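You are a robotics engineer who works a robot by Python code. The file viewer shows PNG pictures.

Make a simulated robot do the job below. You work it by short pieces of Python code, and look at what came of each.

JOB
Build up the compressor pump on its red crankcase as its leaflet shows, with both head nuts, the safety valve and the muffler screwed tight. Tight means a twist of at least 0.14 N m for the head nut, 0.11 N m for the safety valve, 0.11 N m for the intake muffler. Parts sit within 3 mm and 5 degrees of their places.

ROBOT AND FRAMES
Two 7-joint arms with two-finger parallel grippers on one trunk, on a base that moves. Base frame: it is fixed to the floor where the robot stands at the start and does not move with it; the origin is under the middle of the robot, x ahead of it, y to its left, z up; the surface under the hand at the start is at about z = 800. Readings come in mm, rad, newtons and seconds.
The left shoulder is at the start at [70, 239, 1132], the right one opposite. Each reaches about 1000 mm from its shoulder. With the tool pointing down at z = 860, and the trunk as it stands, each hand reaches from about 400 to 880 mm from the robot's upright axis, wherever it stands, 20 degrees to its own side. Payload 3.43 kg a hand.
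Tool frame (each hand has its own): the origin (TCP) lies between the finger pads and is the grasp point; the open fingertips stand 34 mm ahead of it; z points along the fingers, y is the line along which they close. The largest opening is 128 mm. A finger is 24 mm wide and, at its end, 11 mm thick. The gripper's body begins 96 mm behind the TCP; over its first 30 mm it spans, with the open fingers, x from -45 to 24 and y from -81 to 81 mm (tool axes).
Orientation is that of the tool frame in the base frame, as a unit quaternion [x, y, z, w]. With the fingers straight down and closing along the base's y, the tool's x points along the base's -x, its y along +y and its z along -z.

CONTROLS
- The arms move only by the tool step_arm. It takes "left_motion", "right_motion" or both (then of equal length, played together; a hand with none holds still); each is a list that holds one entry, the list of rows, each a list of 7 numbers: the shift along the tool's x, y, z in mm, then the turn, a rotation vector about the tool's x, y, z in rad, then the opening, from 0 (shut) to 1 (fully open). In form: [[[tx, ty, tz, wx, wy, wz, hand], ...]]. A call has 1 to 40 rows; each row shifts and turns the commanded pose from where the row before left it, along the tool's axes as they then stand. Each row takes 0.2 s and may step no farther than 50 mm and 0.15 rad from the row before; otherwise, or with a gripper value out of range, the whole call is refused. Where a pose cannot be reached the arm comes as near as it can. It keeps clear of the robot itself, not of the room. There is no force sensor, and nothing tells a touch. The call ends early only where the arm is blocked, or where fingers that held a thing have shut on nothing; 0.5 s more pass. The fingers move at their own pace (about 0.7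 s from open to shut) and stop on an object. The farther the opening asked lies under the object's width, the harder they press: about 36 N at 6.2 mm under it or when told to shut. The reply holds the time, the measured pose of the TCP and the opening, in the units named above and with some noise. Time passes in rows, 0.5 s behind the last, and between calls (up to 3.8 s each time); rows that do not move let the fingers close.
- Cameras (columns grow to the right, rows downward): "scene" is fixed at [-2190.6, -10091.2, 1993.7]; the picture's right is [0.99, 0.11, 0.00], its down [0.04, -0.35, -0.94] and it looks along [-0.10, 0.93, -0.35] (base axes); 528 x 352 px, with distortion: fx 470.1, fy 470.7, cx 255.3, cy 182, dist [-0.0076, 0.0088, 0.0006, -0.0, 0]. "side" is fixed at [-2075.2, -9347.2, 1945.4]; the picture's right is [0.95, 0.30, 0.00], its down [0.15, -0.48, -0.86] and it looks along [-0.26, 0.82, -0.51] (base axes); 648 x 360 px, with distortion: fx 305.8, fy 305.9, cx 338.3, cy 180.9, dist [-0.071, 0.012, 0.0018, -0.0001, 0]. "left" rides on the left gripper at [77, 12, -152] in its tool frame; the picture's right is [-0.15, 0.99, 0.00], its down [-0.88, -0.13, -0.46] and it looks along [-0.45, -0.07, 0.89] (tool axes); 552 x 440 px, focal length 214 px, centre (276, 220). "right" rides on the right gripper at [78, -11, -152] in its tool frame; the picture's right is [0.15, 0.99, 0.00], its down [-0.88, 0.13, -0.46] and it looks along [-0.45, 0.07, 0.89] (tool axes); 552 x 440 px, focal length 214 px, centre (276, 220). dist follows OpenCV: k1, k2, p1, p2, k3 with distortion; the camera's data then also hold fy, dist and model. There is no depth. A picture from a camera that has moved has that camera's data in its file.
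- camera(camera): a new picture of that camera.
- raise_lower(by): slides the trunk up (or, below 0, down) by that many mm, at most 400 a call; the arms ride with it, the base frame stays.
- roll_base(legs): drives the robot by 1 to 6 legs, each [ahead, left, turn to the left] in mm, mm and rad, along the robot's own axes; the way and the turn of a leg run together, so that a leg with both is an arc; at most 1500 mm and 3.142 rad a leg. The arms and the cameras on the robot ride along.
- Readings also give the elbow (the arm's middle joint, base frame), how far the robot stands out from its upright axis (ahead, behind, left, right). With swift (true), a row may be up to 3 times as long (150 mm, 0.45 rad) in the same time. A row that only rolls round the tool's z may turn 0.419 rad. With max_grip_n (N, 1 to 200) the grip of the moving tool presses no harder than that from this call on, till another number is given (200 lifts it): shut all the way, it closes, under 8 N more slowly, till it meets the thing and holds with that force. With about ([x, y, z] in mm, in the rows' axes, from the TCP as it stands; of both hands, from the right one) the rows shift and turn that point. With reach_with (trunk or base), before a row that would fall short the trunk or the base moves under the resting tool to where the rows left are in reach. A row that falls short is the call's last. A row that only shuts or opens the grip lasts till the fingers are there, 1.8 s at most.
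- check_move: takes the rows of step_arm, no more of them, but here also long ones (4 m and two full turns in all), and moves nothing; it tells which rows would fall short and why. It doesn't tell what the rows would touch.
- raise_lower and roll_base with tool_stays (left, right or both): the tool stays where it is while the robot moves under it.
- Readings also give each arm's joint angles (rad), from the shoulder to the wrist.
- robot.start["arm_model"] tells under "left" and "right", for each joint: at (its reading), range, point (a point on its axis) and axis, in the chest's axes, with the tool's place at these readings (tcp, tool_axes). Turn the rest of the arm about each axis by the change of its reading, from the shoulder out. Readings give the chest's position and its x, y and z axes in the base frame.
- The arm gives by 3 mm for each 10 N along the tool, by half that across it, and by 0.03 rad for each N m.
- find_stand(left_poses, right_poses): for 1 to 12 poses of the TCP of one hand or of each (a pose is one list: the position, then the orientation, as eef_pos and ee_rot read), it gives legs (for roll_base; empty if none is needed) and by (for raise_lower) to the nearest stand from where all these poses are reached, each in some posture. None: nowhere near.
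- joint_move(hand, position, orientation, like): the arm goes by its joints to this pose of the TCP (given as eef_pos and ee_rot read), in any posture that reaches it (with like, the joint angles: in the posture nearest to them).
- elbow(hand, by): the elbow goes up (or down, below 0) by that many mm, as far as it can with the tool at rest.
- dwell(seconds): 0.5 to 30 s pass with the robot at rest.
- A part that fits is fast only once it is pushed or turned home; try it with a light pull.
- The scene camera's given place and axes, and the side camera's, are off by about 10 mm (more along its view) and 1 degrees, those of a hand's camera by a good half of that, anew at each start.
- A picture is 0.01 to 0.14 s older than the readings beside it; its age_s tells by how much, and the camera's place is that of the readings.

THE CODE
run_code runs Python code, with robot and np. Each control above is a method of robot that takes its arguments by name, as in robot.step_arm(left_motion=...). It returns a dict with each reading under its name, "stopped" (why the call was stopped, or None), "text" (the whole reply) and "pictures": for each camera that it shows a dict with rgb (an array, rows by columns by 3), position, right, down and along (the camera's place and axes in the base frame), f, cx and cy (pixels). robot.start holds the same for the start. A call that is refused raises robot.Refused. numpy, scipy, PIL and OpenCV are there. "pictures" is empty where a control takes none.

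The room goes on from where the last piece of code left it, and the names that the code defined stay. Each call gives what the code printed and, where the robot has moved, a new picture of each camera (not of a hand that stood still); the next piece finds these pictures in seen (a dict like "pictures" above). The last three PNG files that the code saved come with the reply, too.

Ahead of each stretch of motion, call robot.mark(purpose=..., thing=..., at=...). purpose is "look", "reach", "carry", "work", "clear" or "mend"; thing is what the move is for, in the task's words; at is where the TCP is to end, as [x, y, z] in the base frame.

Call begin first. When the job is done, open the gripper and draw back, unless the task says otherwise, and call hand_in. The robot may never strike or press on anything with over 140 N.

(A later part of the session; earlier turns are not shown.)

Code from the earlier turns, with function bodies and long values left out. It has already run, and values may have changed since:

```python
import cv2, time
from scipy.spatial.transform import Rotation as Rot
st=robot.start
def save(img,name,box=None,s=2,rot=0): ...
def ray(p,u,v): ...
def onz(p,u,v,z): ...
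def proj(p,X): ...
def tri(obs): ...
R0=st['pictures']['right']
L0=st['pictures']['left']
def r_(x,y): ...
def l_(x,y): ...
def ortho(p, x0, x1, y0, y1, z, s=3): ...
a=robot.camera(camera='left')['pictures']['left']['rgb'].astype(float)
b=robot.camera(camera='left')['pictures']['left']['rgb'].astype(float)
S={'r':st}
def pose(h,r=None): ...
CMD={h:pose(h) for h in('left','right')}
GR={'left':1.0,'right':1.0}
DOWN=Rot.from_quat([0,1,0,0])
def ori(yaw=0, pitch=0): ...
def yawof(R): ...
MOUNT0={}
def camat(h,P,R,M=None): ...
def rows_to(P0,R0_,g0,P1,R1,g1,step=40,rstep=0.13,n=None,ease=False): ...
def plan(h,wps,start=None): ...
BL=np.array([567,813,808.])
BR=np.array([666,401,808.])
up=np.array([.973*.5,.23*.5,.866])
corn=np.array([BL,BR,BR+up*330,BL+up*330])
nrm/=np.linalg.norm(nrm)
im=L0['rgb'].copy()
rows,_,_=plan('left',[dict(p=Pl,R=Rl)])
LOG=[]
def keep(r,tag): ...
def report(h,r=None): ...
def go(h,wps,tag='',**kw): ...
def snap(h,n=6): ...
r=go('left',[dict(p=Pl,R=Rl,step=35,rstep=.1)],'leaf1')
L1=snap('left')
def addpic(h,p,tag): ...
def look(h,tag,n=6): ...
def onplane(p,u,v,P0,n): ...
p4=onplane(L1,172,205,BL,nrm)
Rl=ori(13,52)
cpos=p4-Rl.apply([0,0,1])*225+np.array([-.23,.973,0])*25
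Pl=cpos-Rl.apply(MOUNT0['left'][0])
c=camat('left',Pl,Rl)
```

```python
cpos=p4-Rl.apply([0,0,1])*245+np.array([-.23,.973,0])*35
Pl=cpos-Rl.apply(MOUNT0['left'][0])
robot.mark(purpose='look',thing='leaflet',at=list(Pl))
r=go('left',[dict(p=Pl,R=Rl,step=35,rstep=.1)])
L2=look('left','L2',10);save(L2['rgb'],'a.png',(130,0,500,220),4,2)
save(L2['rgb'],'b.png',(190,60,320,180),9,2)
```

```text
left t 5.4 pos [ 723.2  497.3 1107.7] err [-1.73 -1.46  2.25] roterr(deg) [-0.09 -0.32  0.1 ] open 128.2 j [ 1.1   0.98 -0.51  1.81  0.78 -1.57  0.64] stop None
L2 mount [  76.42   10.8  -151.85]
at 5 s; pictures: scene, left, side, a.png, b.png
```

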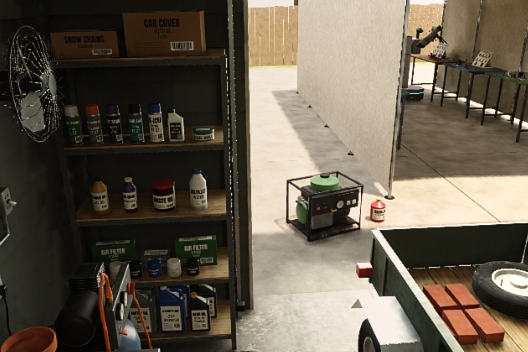

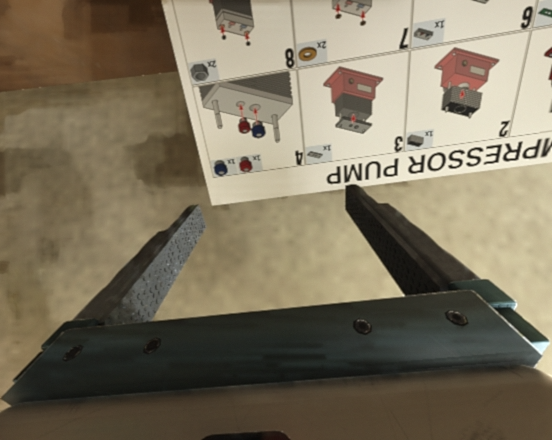

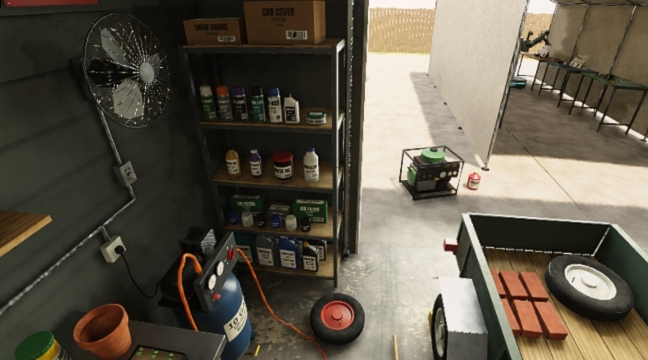

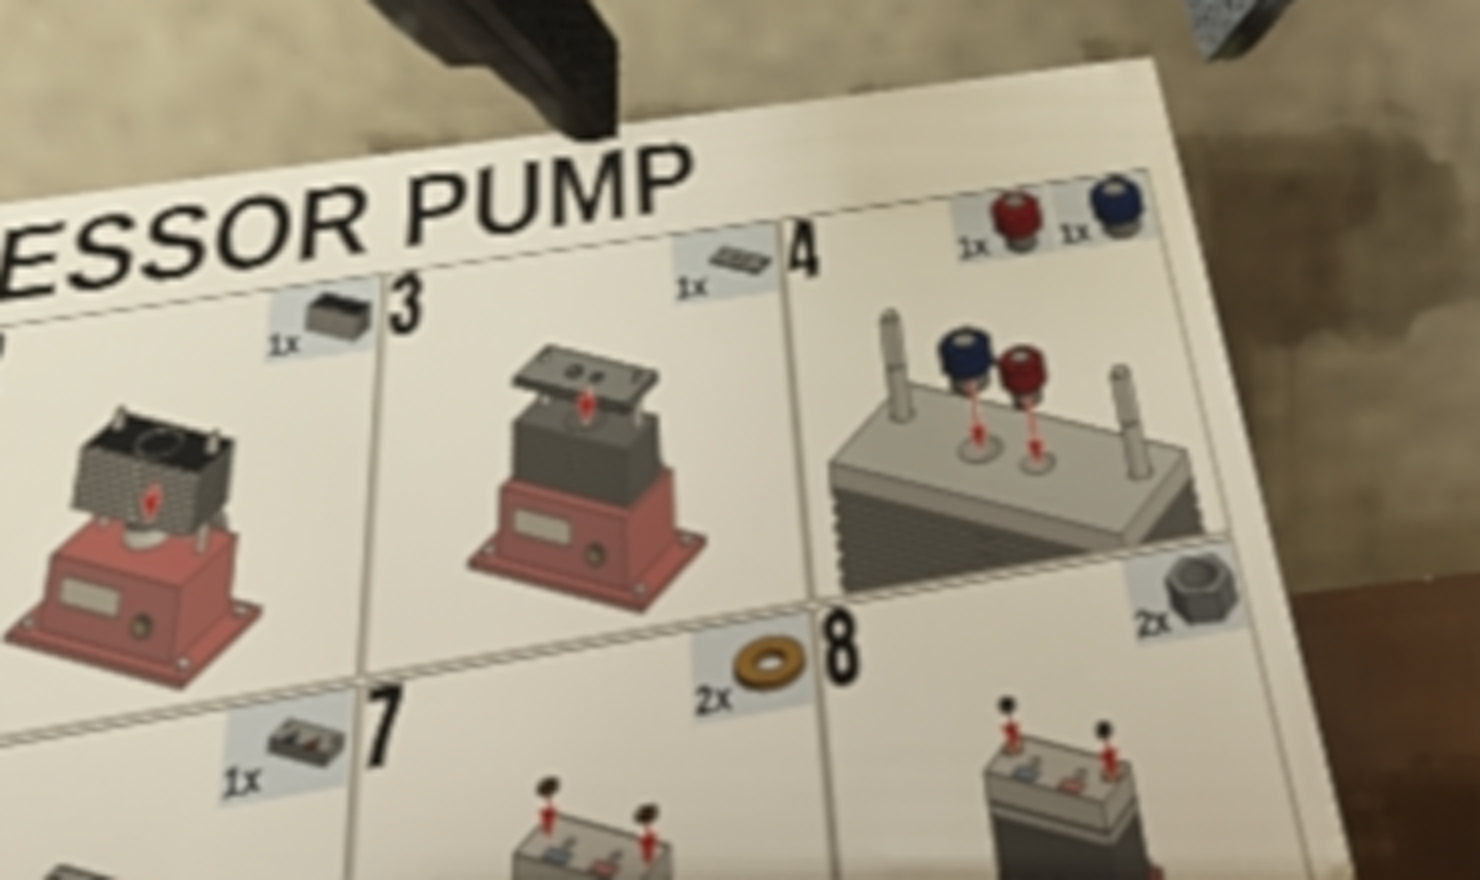

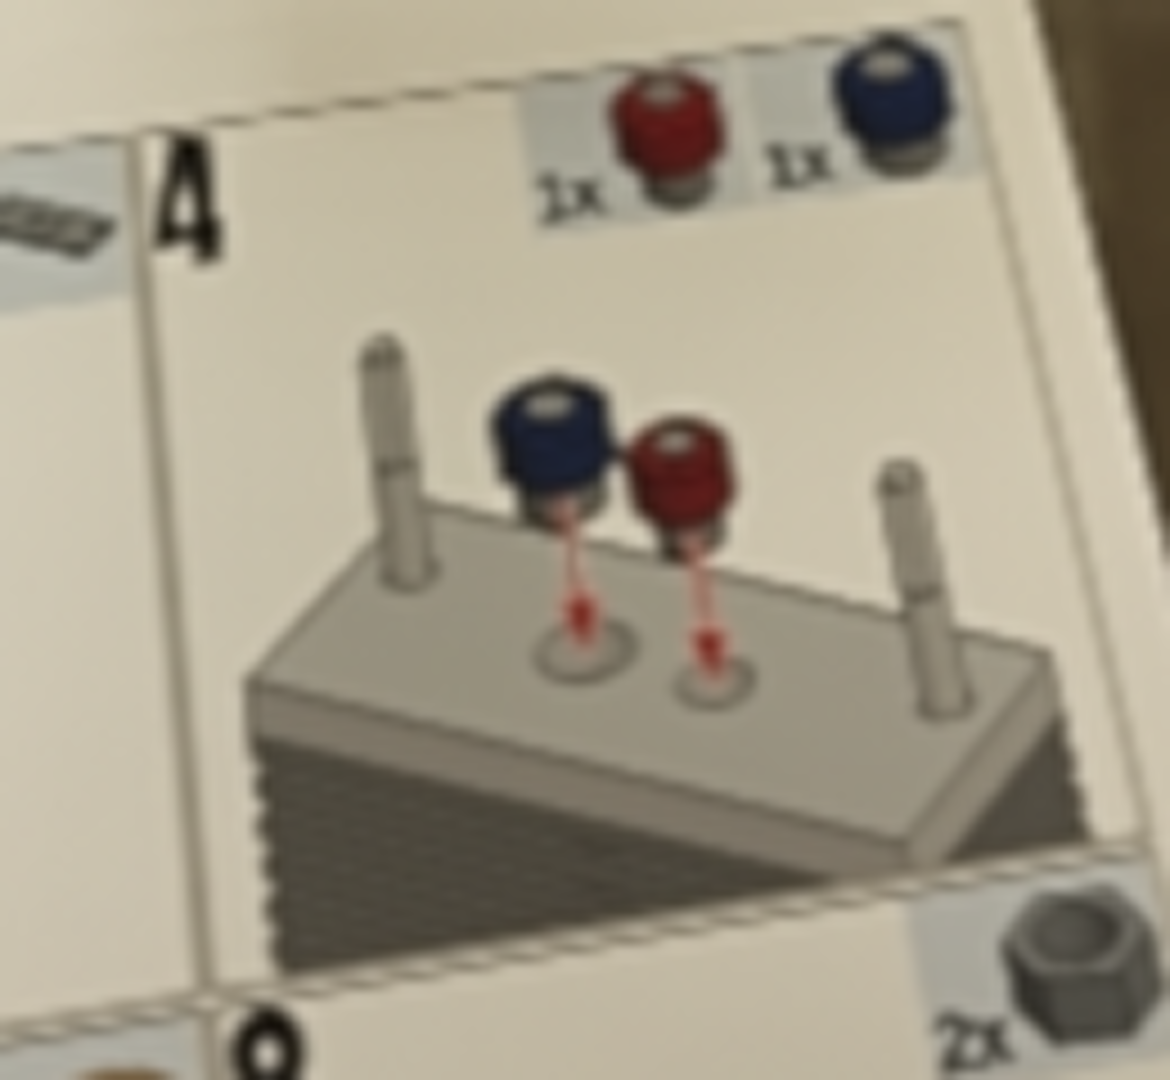

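```python
for h,t in (('left',[77,12,-152.]),('right',[78,-11,-152.])): MOUNT0[h]=(np.array(t),MOUNT0[h][1])
roll=np.array([70,30,0.])
for yaw,pit in[(-25,55),(-25,60),(-30,60)]:
    Rl=ori(yaw,pit);cp=np.array([300,610,1050.]);Pl=cp-Rl.apply(MOUNT0['left'][0]);c=camat('left',Pl,Rl)
    print(yaw,pit,Pl,Pl+Rl.apply([0,0,34]),proj(c,np.array([[467,279,995],[451,386,990],[450,330,880],[450,330,1060],[400,405,820],[420,100,830],[670,270,870.]])).round().tolist())
    rows,_,_=plan('left',[dict(p=Pl-roll,R=Rl)]);print(robot.check_move(left_motion=[rows])['text'])
ps=[[670,270,880,*ori(-90).as_quat()],[825,-8,850,*ori(10).as_quat()],[750,75,840,*ori(23).as_quat()],[420,35,850,*ori(0).as_quat()],[450,385,1100,*ori(-80).as_quat()]]
print(robot.find_stand(right_poses=[list(map(float,p)) for p in ps])['text'])
print(onz(R0,290,115,300),onz(R0,290,129,800),onz(R0,146,136,800))
```

```text
-25 55 [ 447.8   527.84 1025.89] [ 473.04  516.07 1006.39] [[132.0, 229.0], [167.0, 210.0], [137.0, 138.0], [141.0, 275.0], [123.0, 37.0], [46.0, 151.0], [221.0, 180.0]]
every row is in reach
-25 60 [ 449.12  527.22 1040.68] [ 475.81  514.78 1023.68] [[129.0, 211.0], [163.0, 192.0], [127.0, 116.0], [140.0, 257.0], [105.0, 2.0], [33.0, 131.0], [217.0, 160.0]]
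every row is in reach
-30 60 [ 441.34  514.54 1040.68] [ 466.84  499.82 1023.68] [[154.0, 210.0], [185.0, 191.0], [152.0, 120.0], [165.0, 253.0], [131.0, 12.0], [70.0, 137.0], [236.0, 159.0]]
every row is in reach
legs: [[150.0, 75.0, 0.0], [0.0, 0.0, 0.262]]
by: 200.0
[289.48  84.36 300.  ] [315.41  60.15 800.  ] [ 380.55 -276.17  800.  ]
at 5 s; pictures: scene, side
```

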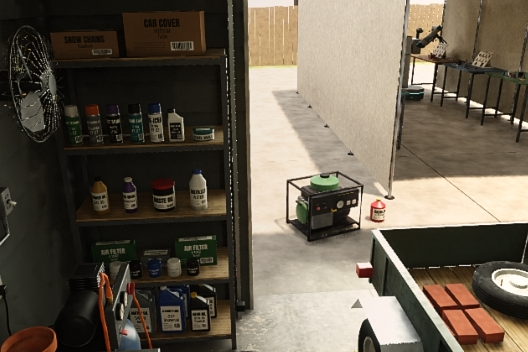

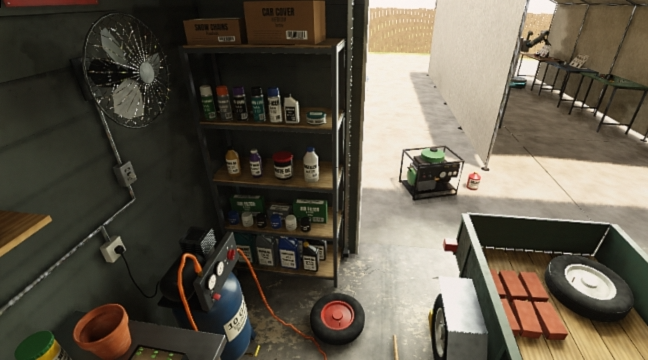

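```python
def virt(P,yaw,b):
    # pose as it would be relative to present base if base moved by b=(dx,dy,th deg,dz)
    Rb=Rot.from_euler('z',-b[2],degrees=True)
    return Rb.apply(np.array(P,float)-[b[0],b[1],b[3]]),ori(yaw-b[2])
T=[('cyl',(670,270,880),-90),('head',(825,-8,850),10),('plate',(750,75,840),23),('nut2',(420,35,850),0),('nut2b',(420,35,850),-80),('studL',(450,385,1030),-80),('studL2',(450,385,1030),60),('studL3',(450,385,1030),-200),('ccHi',(450,330,1110),-80),('ccLo',(450,330,940),-80)]
for b in [(70,30,0,0),(70,80,10,100),(70,100,0,150),(80,130,10,150)]:
    print(b)
    for n,P,y in T:
        Pv,Rv=virt(P,y,b)
        rows,_,_=plan('right',[dict(p=Pv,R=Rv,step=100,rstep=.3)])
        print('  ',n,robot.check_move(right_motion=[rows])['text'][:230].replace('\n',' '))
```

```text
(70, 30, 0, 0)
   cyl every row is in reach
   head every row is in reach
   plate every row is in reach
   nut2 every row is in reach
   nut2b every row is in reach
   studL right hand would fall short: row 4, 5 (row 4: the arm would meet the robot's body; short by 10.0 mm and 0.035 rad; no clear posture reaches the last pose from here; it does with the base 0.0 mm ahead and 100.0 to the left; it does
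   studL2 right hand would fall short: row 4 (row 4: the arm would meet the robot's body; short by 82.0 mm and 0.244 rad; no clear posture reaches the last pose from here; it does with the base 0.0 mm ahead and 100.0 to the left; it does wi
   studL3 right hand would fall short: row 7, 8, 9, 10 (row 7: joint 2, 6, 7 at its end (1 is at the shoulder); short by 17.0 mm and 0.14 rad; no clear posture reaches the last pose from here; it does with the base 0.0 mm ahead and 100.0 to
   ccHi right hand would fall short: row 5 (row 5: the arm would meet the robot's body; short by 19.0 mm and 0.087 rad; no clear posture reaches the last pose from here; it does with the base 71.0 mm ahead and 71.0 to the left; it does wi
   ccLo right hand would fall short: row 5 (row 5: joint 2 at its end (1 is at the shoulder); short by 9.0 mm and 0.035 rad; no clear posture reaches the last pose from here; it does with the base 71.0 mm ahead and 71.0 to the left; it do
(70, 80, 10, 100)
   cyl every row is in reach
   head every row is in reach
   plate every row is in reach
   nut2 every row is in reach
   nut2b every row is in reach
   studL every row is in reach
   studL2 every row is in reach
   studL3 right hand would fall short: row 7, 8, 9 (row 7: joint 6, 7 at its end (1 is at the shoulder); short by 30.0 mm and 0.227 rad; another posture of the arm reaches the last pose; with reach_with the robot looks for a place from whic
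   ccHi every row is in reach
   ccLo every row is in reach
(70, 100, 0, 150)
   cyl every row is in reach
   head every row is in reach
   plate every row is in reach
   nut2 every row is in reach
   nut2b every row is in reach
   studL every row is in reach
   studL2 every row is in reach
   studL3 right hand would fall short: row 7, 8, 9, 10 (row 7: joint 6, 7 at its end (1 is at the shoulder); short by 11.0 mm and 0.087 rad; another posture of the arm reaches the last pose; with reach_with the robot looks for a place from 
   ccHi every row is in reach
   ccLo every row is in reach
(80, 130, 10, 150)
   cyl every row is in reach
   head every row is in reach
   plate every row is in reach
   nut2 right hand would fall short: row 4, 5, 6 (row 4: joint 4 at its end (1 is at the shoulder); short by 34.0 mm and 0.017 rad; another posture of the arm reaches the last pose; with reach_with the robot looks for a place from which t
   nut2b right hand would fall short: row 4, 5, 6 (row 4: joint 4 at its end (1 is at the shoulder); short by 34.0 mm and 0.105 rad; another posture of the arm reaches the last pose; with reach_with the robot looks for a place from which t
   studL every row is in reach
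   studL2 every row is in reach
   studL3 right hand would fall short: row 7, 8, 9 (row 7: joint 7 at its end (1 is at the shoulder); short by 24.0 mm and 0.175 rad; another posture of the arm reaches the last pose; with reach_with the robot looks for a place from which t
   ccHi every row is in reach
   ccLo every row is in reach
at 5 s; pictures: scene, side
```

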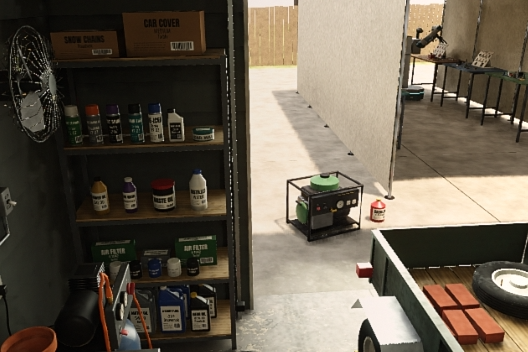

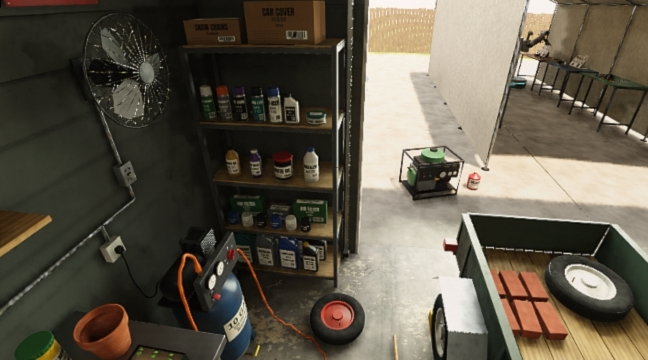

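```python
b=(55,110,10,150)
for n,P,y in T+[('safety',(480,-5,860),0),('red',(400,100,850),-80),('studLhi',(450,385,1120),-80),('studL4',(450,385,1030),-150),('studL5',(450,385,1030),150)]:
    Pv,Rv=virt(P,y,b)
    rows,_,_=plan('right',[dict(p=Pv,R=Rv,step=100,rstep=.3)])
    print('  ',n,robot.check_move(right_motion=[rows])['text'][:160].replace('\n',' '))
for cp,yaw,pit in[((300,610,1050),-27,58),((310,620,1050),-30,58)]:
    Rl=ori(yaw,pit);Pl=np.array(cp,float)-Rl.apply(MOUNT0['left'][0])
    Pv,_=virt(Pl,0,b)
    rows,_,_=plan('left',[dict(p=Pv,R=ori(yaw-10,pit))]);print(Pl,robot.check_move(left_motion=[rows])['text'])
```

```text
cyl every row is in reach
   head every row is in reach
   plate every row is in reach
   nut2 every row is in reach
   nut2b every row is in reach
   studL every row is in reach
   studL2 every row is in reach
   studL3 right hand would fall short: row 7, 8, 9 (row 7: joint 7 at its end (1 is at the shoulder); short by 34.0 mm and 0.244 rad; another posture of the arm reaches t
   ccHi every row is in reach
   ccLo every row is in reach
   safety every row is in reach
   red every row is in reach
   studLhi every row is in reach
   studL4 every row is in reach
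   studL5 right hand would fall short: row 7, 8, 9 (row 7: joint 7 at its end (1 is at the shoulder); short by 17.0 mm and 0.122 rad; another posture of the arm reaches t
[ 445.76  522.26 1034.75] every row is in reach
[ 450.97  524.75 1034.75] every row is in reach
at 5 s; pictures: scene, side
```

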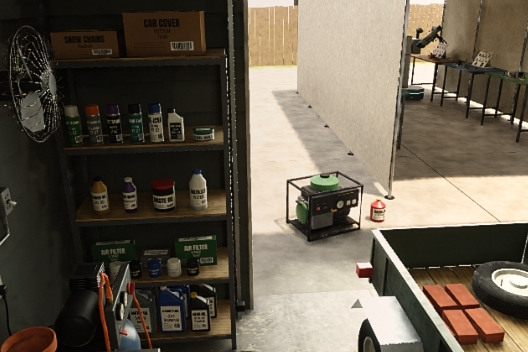

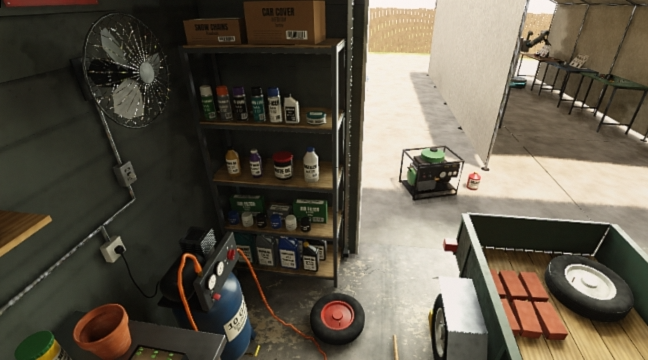

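```python
R1=look('right','R1')
robot.mark(purpose='reach',thing='cylinder',at=[405,205,1342])
r=robot.raise_lower(by=150);S['r']=r;print(r['stopped'])
r=robot.roll_base(legs=[[64,105,0.175]]);S['r']=r;print(r['text'])
R2=look('right','R2');L3=look('left','L3')
def campose(h,p):
    Rc=Rot.from_matrix(np.stack([p['right'],p['down'],p['along']],1));R=Rc*MOUNT0[h][1].inv()
    return p['position']-R.apply(MOUNT0[h][0]),R
for h in CMD: CMD[h]=pose(h)
save(R2['rgb'],'a.png',(150,100,450,310),4,2)
```

```text
R1 mount [  77.99   -9.76 -152.63]
None
time: 10.0
left_eef_pos: [679.5, 722.5, 1258.8]
left_ee_rot: [-0.18, 0.881, 0.089, 0.429]
left_opening: 128.2
left_joint angles: [1.11, 0.976, -0.517, 1.812, 0.787, -1.574, 0.632]
left_elbow: [256.9, 741.3, 1193.1]
right_eef_pos: [403.6, 202.9, 1341.4]
right_ee_rot: [-0.088, 0.996, 0.0, -0.001]
right_opening: 127.9
right_joint angles: [2.37, 0.236, -1.564, 1.939, -0.775, 1.48, -1.473]
right_elbow: [467.8, -128.6, 1586.8]
trunk travel left (down, up): [-762.0, 178.0]
robot x, y, heading: [57.5, 107.6, 0.179]
stands out: [773.0, 299.0, 672.0, 366.0]
chest position: [58.4, 110.6, 1281.9]
chest axes: [[0.9845, 0.1754, -0.0031], [-0.1754, 0.9845, -0.0004], [0.0029, 0.001, 1.0]]
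R2 mount [  77.5    -9.69 -151.85]
L3 mount [  76.37   11.41 -152.71]
at 10 s; pictures: scene, right, left, side, a.png
```

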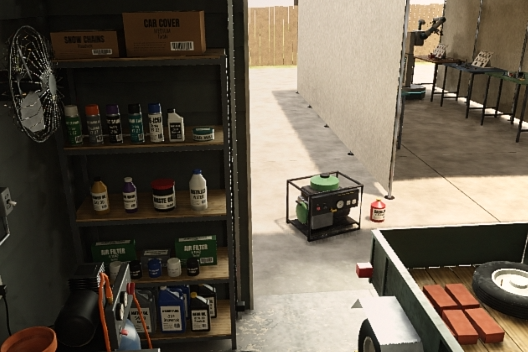

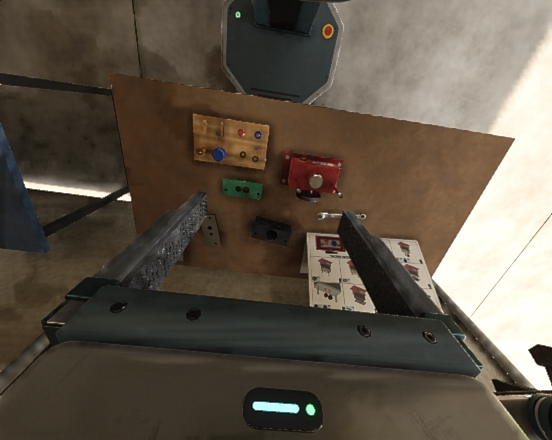

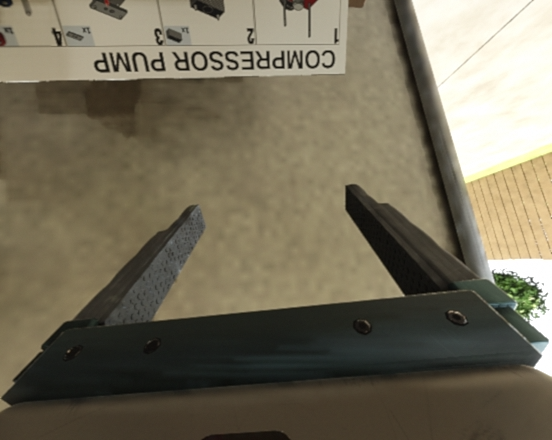

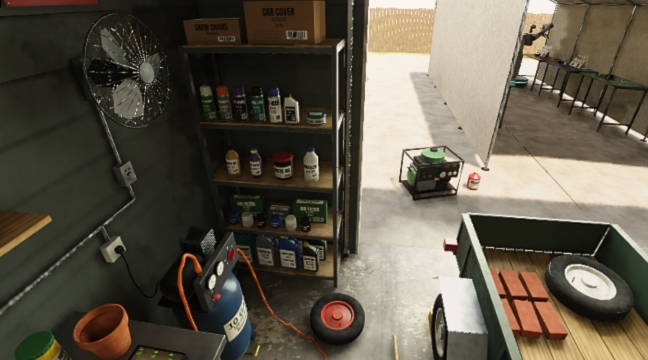

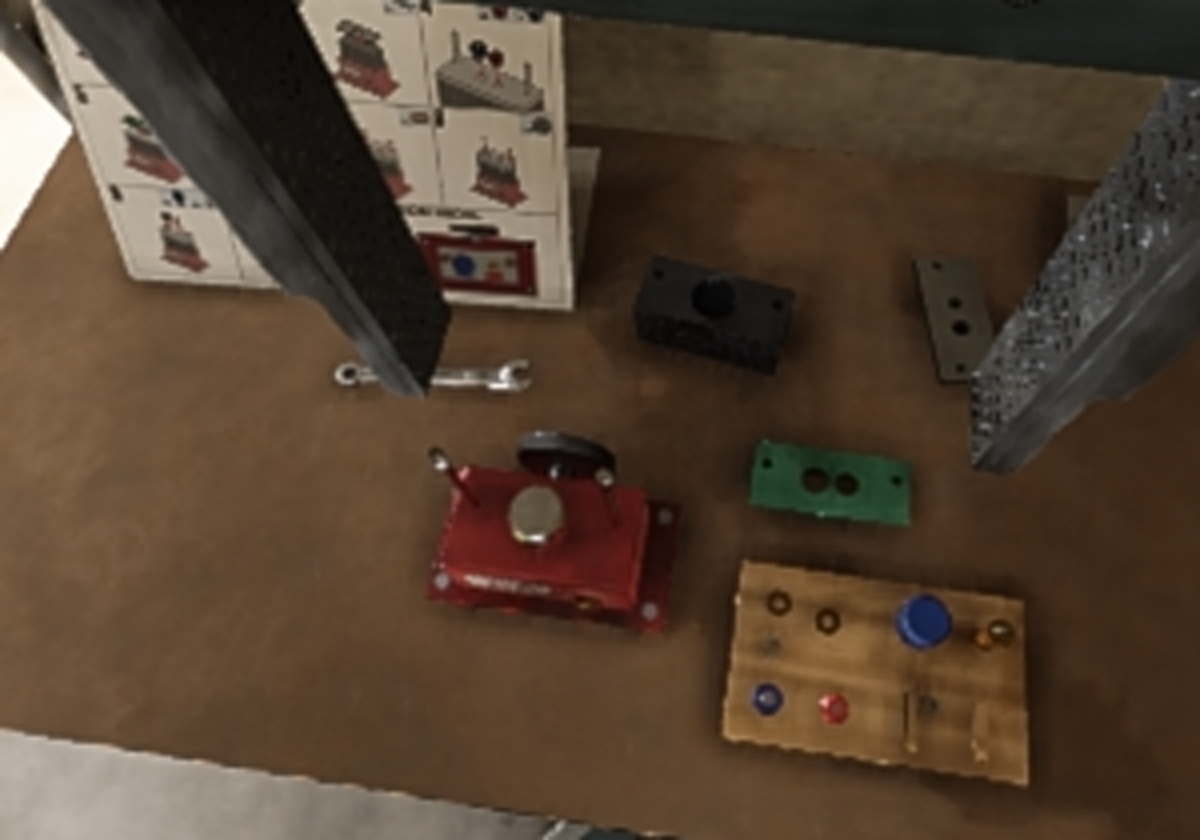

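```python
Rl=ori(-28,58);Pl=np.array([305,618,1050.])-Rl.apply(MOUNT0['left'][0])
A=np.array([490,240,1075.]);RA=ori(-12)
rl,el,gl=plan('left',[dict(p=Pl,R=Rl,g=0.1,n=12)])
rr,er,gr=plan('right',[dict(p=A,R=RA,n=12)])
print(robot.check_move(left_motion=[rl],right_motion=[rr])['text'])
robot.mark(purpose='reach',thing='cylinder',at=list(A))
r=robot.step_arm(left_motion=[rl],right_motion=[rr]);S['r']=r
CMD['left'],GR['left'],CMD['right'],GR['right']=el,gl,er,gr
report('left');report('right');print(r['text'])
R3=look('right','R3');L4=look('left','L4')
save(R3['rgb'],'a.png',(60,40,480,320),3,2);save(L4['rgb'],'b.png',(0,0,300,300),3,2)
```

```text
every row is in reach
left t 13.9 pos [ 448.2  530.  1032.7] err [-1.01  2.27 -2.05] roterr(deg) [ 0.18 -0.14 -0.08] open 12.9 j [ 0.33  1.71 -0.88  2.41  0.27 -0.18  1.04] stop None
right t 13.9 pos [ 489.   239.2 1075.7] err [-1.  -0.8  0.7] roterr(deg) [-0.34  0.04  0.18] open 127.9 j [ 2.06  0.09 -2.    1.99 -1.23  1.06 -1.06] stop None
time: 13.9
left_eef_pos: [448.2, 530.0, 1032.7]
left_ee_rot: [0.213, 0.848, -0.116, 0.471]
left_opening: 12.9
left_joint angles: [0.33, 1.705, -0.881, 2.41, 0.272, -0.185, 1.037]
left_elbow: [16.4, 779.4, 1318.4]
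right_eef_pos: [489.0, 239.2, 1075.7]
right_ee_rot: [0.103, 0.995, -0.003, 0.0]
right_opening: 127.9
right_joint angles: [2.056, 0.093, -2.002, 1.991, -1.234, 1.059, -1.059]
right_elbow: [547.0, -55.8, 1468.3]
left joints allow a turn about the tool's z of: [5.76, -2.443]
right joints allow a turn about the tool's z of: [3.491, -1.92]
trunk travel left (down, up): [-762.0, 178.0]
robot x, y, heading: [57.5, 107.6, 0.179]
stands out: [541.0, 299.0, 748.0, 327.0]
chest position: [57.1, 112.2, 1281.1]
chest axes: [[0.9844, 0.1757, -0.0029], [-0.1757, 0.9844, -0.002], [0.0025, 0.0025, 1.0]]
R3 mount [  76.69   -9.93 -152.79]
L4 mount [  75.92   10.87 -151.65]
at 14 s; pictures: scene, right, left, side, a.png, b.png
```

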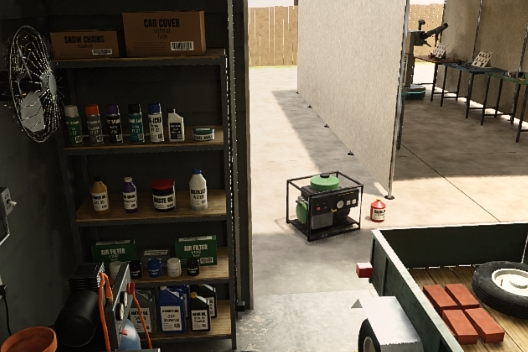

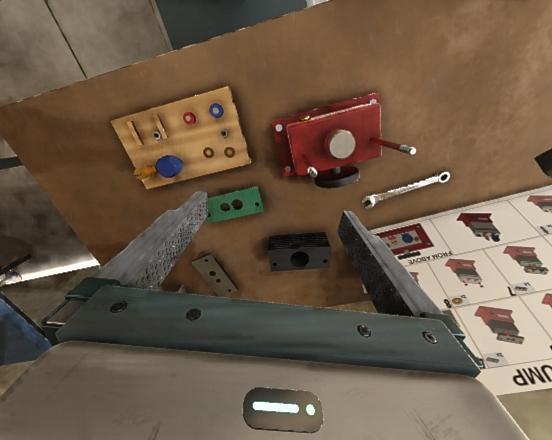

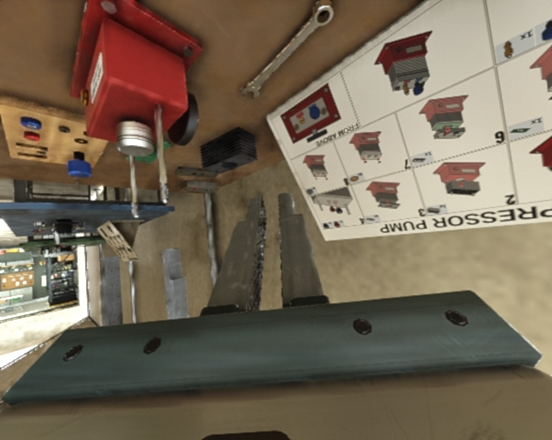

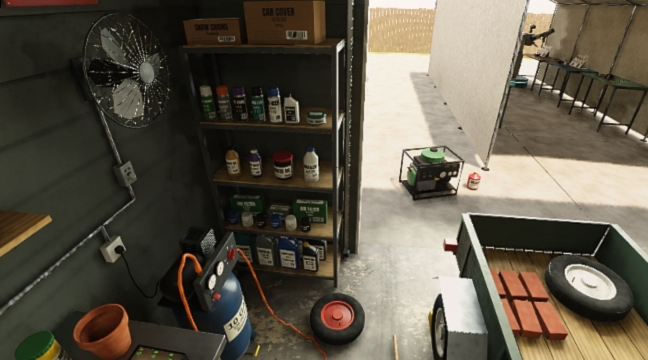

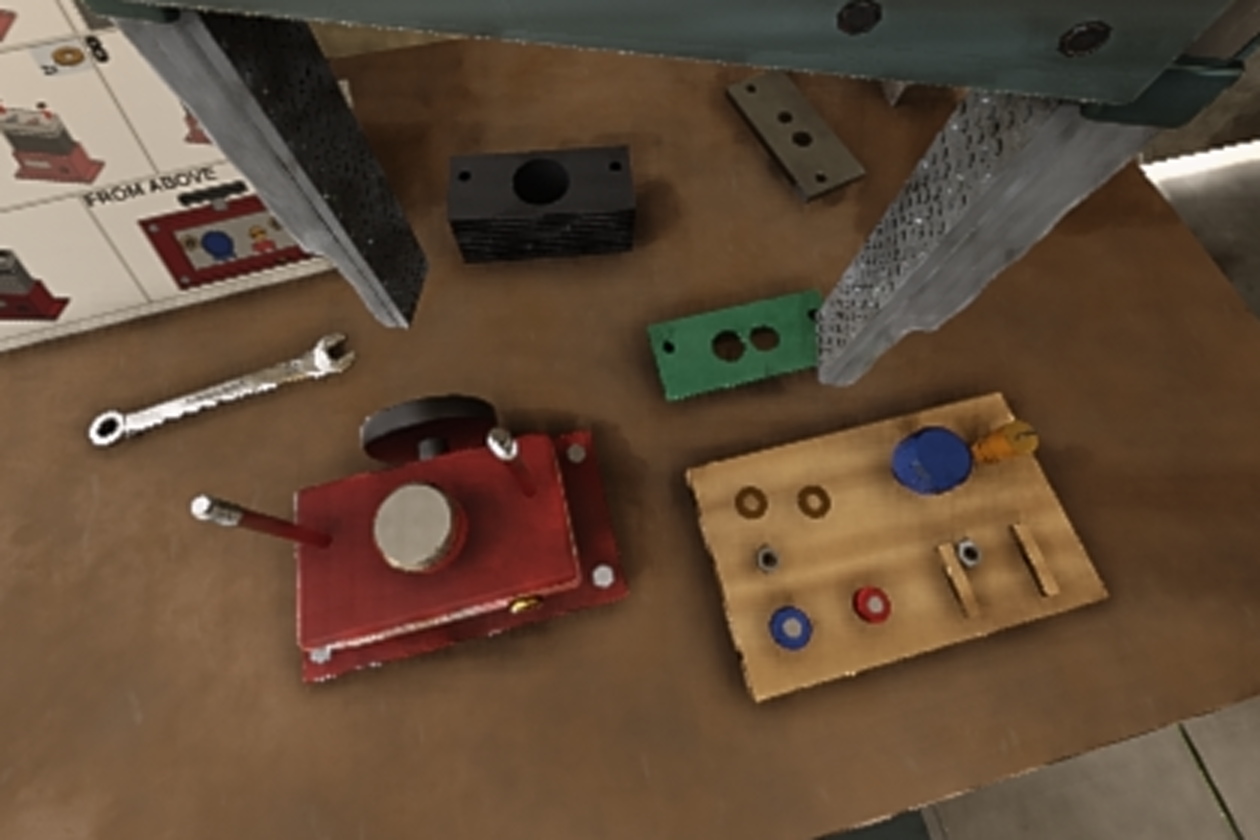

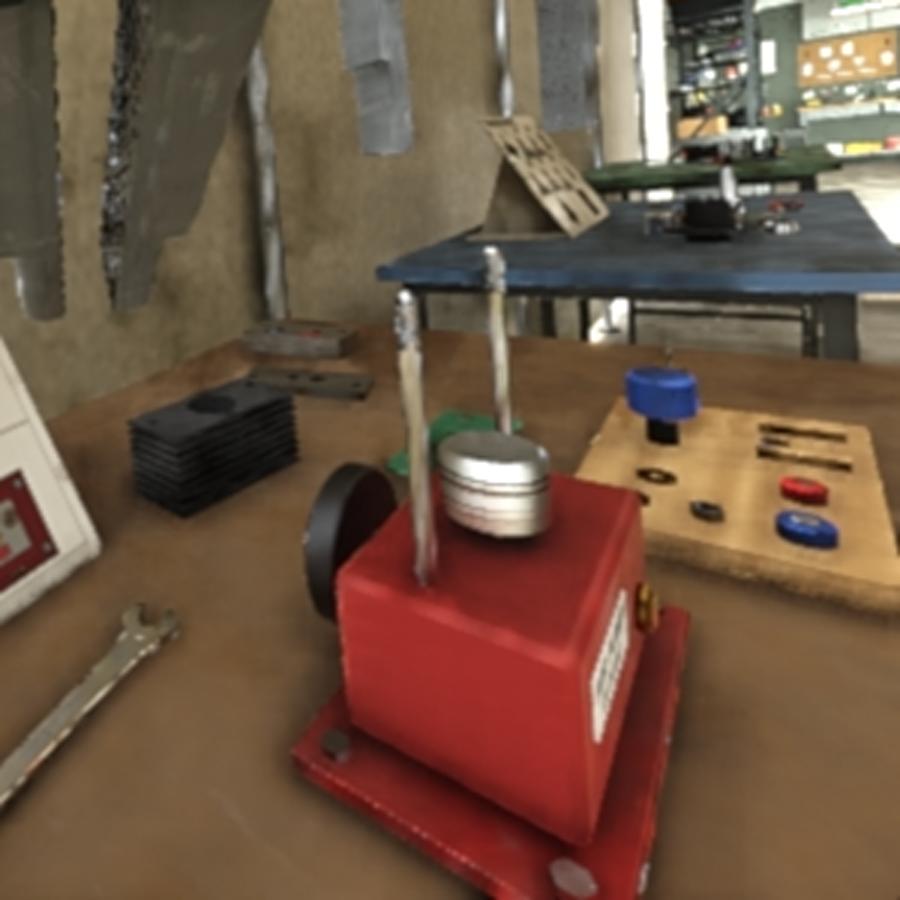

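```python
def un(box,s,x,y,rot=True):
    # pixel in a crop that was enlarged and turned by 180 deg -> picture pixel
    if rot: return box[2]-(x+.5)/s-.5, box[3]-(y+.5)/s-.5
    return box[0]+(x+.5)/s-.5, box[1]+(y+.5)/s-.5
a1=lambda x,y:(R1,*un((200,130,552,400),4,x,y,False))
a2=lambda x,y:(R2,*un((150,100,450,310),4,x,y))
a3=lambda x,y:(R3,*un((60,40,480,320),3,x,y))
PT={}
for n,o in dict(piston=[a1(810,354),a2(536,514),a3(414,526)],bore=[a1(572,600),a2(714,298),a3(541,181)],cylR=[a1(497,603),a2(778,303),a3(615,166)],cylL=[a2(659,274),a3(464,176)],
  wash1=[a1(464,279),a2(778,602),a3(751,501)],wash2=[a1(406,268),a2(827,621),a3(814,501)],blue=[a1(474,175),a2(767,699),a3(792,628)],red=[a1(394,177),a2(834,708),a3(874,605)],
  nut1=[a1(471,232),a2(769,645),a3(767,558)],nut2=[a1(286,198),a2(926,705),a3(968,552)],gaskL=[a1(486,425),a2(767,463),a3(668,346)],gaskR=[a1(335,428),a2(896,481)],
  plateN=[a1(269,553),a2(959,368),a3(820,178)],plateF=[a1(304,652),a2(937,265),a3(751,88)],plateB=[a1(273,594),a2(961,327),a3(801,138)],plateS=[a1(281,617),a2(954,302),a3(785,117)],
  studR=[a1(778,450),a2(604,477),a3(501,443)],studL=[a1(995,440),a2(437,457),a3(203,508)],boltFR=[a1(616,243),a2(650,610),a3(602,576)],boltBR=[a2(665,516),a3(576,453)],ring=[a2(348,374),a3(107,428)]).items():
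    PT[n],e=tri(o);print(n,PT[n],e)
```

```text
piston [459.26 339.06 903.94] [2.4, 2.6, 3.3]
bore [691.67 279.76 863.94] [1.8, 3.6, 3.4]
cylR [704.25 226.84 862.29] [2.0, 3.7, 3.1]
cylL [697.5  332.35 868.08] [2.6, 2.6]
wash1 [474.36 156.05 817.91] [2.3, 3.9, 3.4]
wash2 [472.31 116.87 818.21] [2.3, 3.7, 3.0]
blue [404.07 144.97 823.96] [1.8, 3.6, 3.0]
red [412.89  96.85 825.2 ] [2.6, 4.2, 3.2]
nut1 [441.17 152.87 820.84] [2.4, 4.8, 3.8]
nut2 [436.91  33.32 822.28] [3.1, 4.2, 3.5]
gaskL [580.36 196.68 818.81] [1.8, 3.2, 2.8]
gaskR [607.54  92.07 800.07] [0.5, 0.5]
plateN [721.87  59.47 813.32] [2.2, 4.3, 2.5]
plateF [819.54 100.49 816.21] [1.6, 3.6, 2.4]
plateB [762.22  67.   814.85] [1.8, 3.1, 2.1]
plateS [785.56  76.95 815.14] [2.2, 4.2, 2.7]
studR [475.63 284.57 989.8 ] [0.4, 2.8, 2.5]
studL [458.44 393.83 981.28] [0.7, 0.9, 1.5]
boltFR [438.17 249.89 808.98] [2.0, 2.9, 2.9]
boltBR [497.73 258.34 871.8 ] [0.8, 0.8]
ring [558.78 597.72 772.36] [0.7, 0.7]
at 14 s; pictures: none, as the robot has not moved
```

```python
robot.mark(purpose='reach',thing='cylinder',at=[688,277,960])
go('right',[dict(p=[580,257,1035],R=ori(-46),g=0.88,step=30,rstep=.12)])
R4=look('right','R4')
go('right',[dict(p=[688,277,960],R=ori(-88),g=0.75,step=30,rstep=.12)])
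R5=look('right','R5');L5=look('left','L5')
save(R4['rgb'],'a.png',(60,0,530,320),3,2);save(R5['rgb'],'b.png',(40,0,510,320),3,2)
```

```text
right t 15.7 pos [ 578.7  256.8 1037. ] err [-1.3 -0.2  2. ] roterr(deg) [ 0.02 -0.26 -0.01] open 113.0 j [ 1.98  0.06 -2.12  1.73 -1.19  1.03 -0.72] stop None
R4 mount [  78.15  -10.05 -153.26]
right t 17.8 pos [687.9 277.5 960.5] err [-0.1  0.5  0.5] roterr(deg) [-0.08 -0.08  0.03] open 94.8 j [ 1.8  -0.03 -2.23  1.29 -1.11  1.03 -0.32] stop None
R5 mount [  78.54  -11.51 -152.53]
L5 mount [  75.7    10.81 -151.82]
at 18 s; pictures: scene, right, side, a.png, b.png
```

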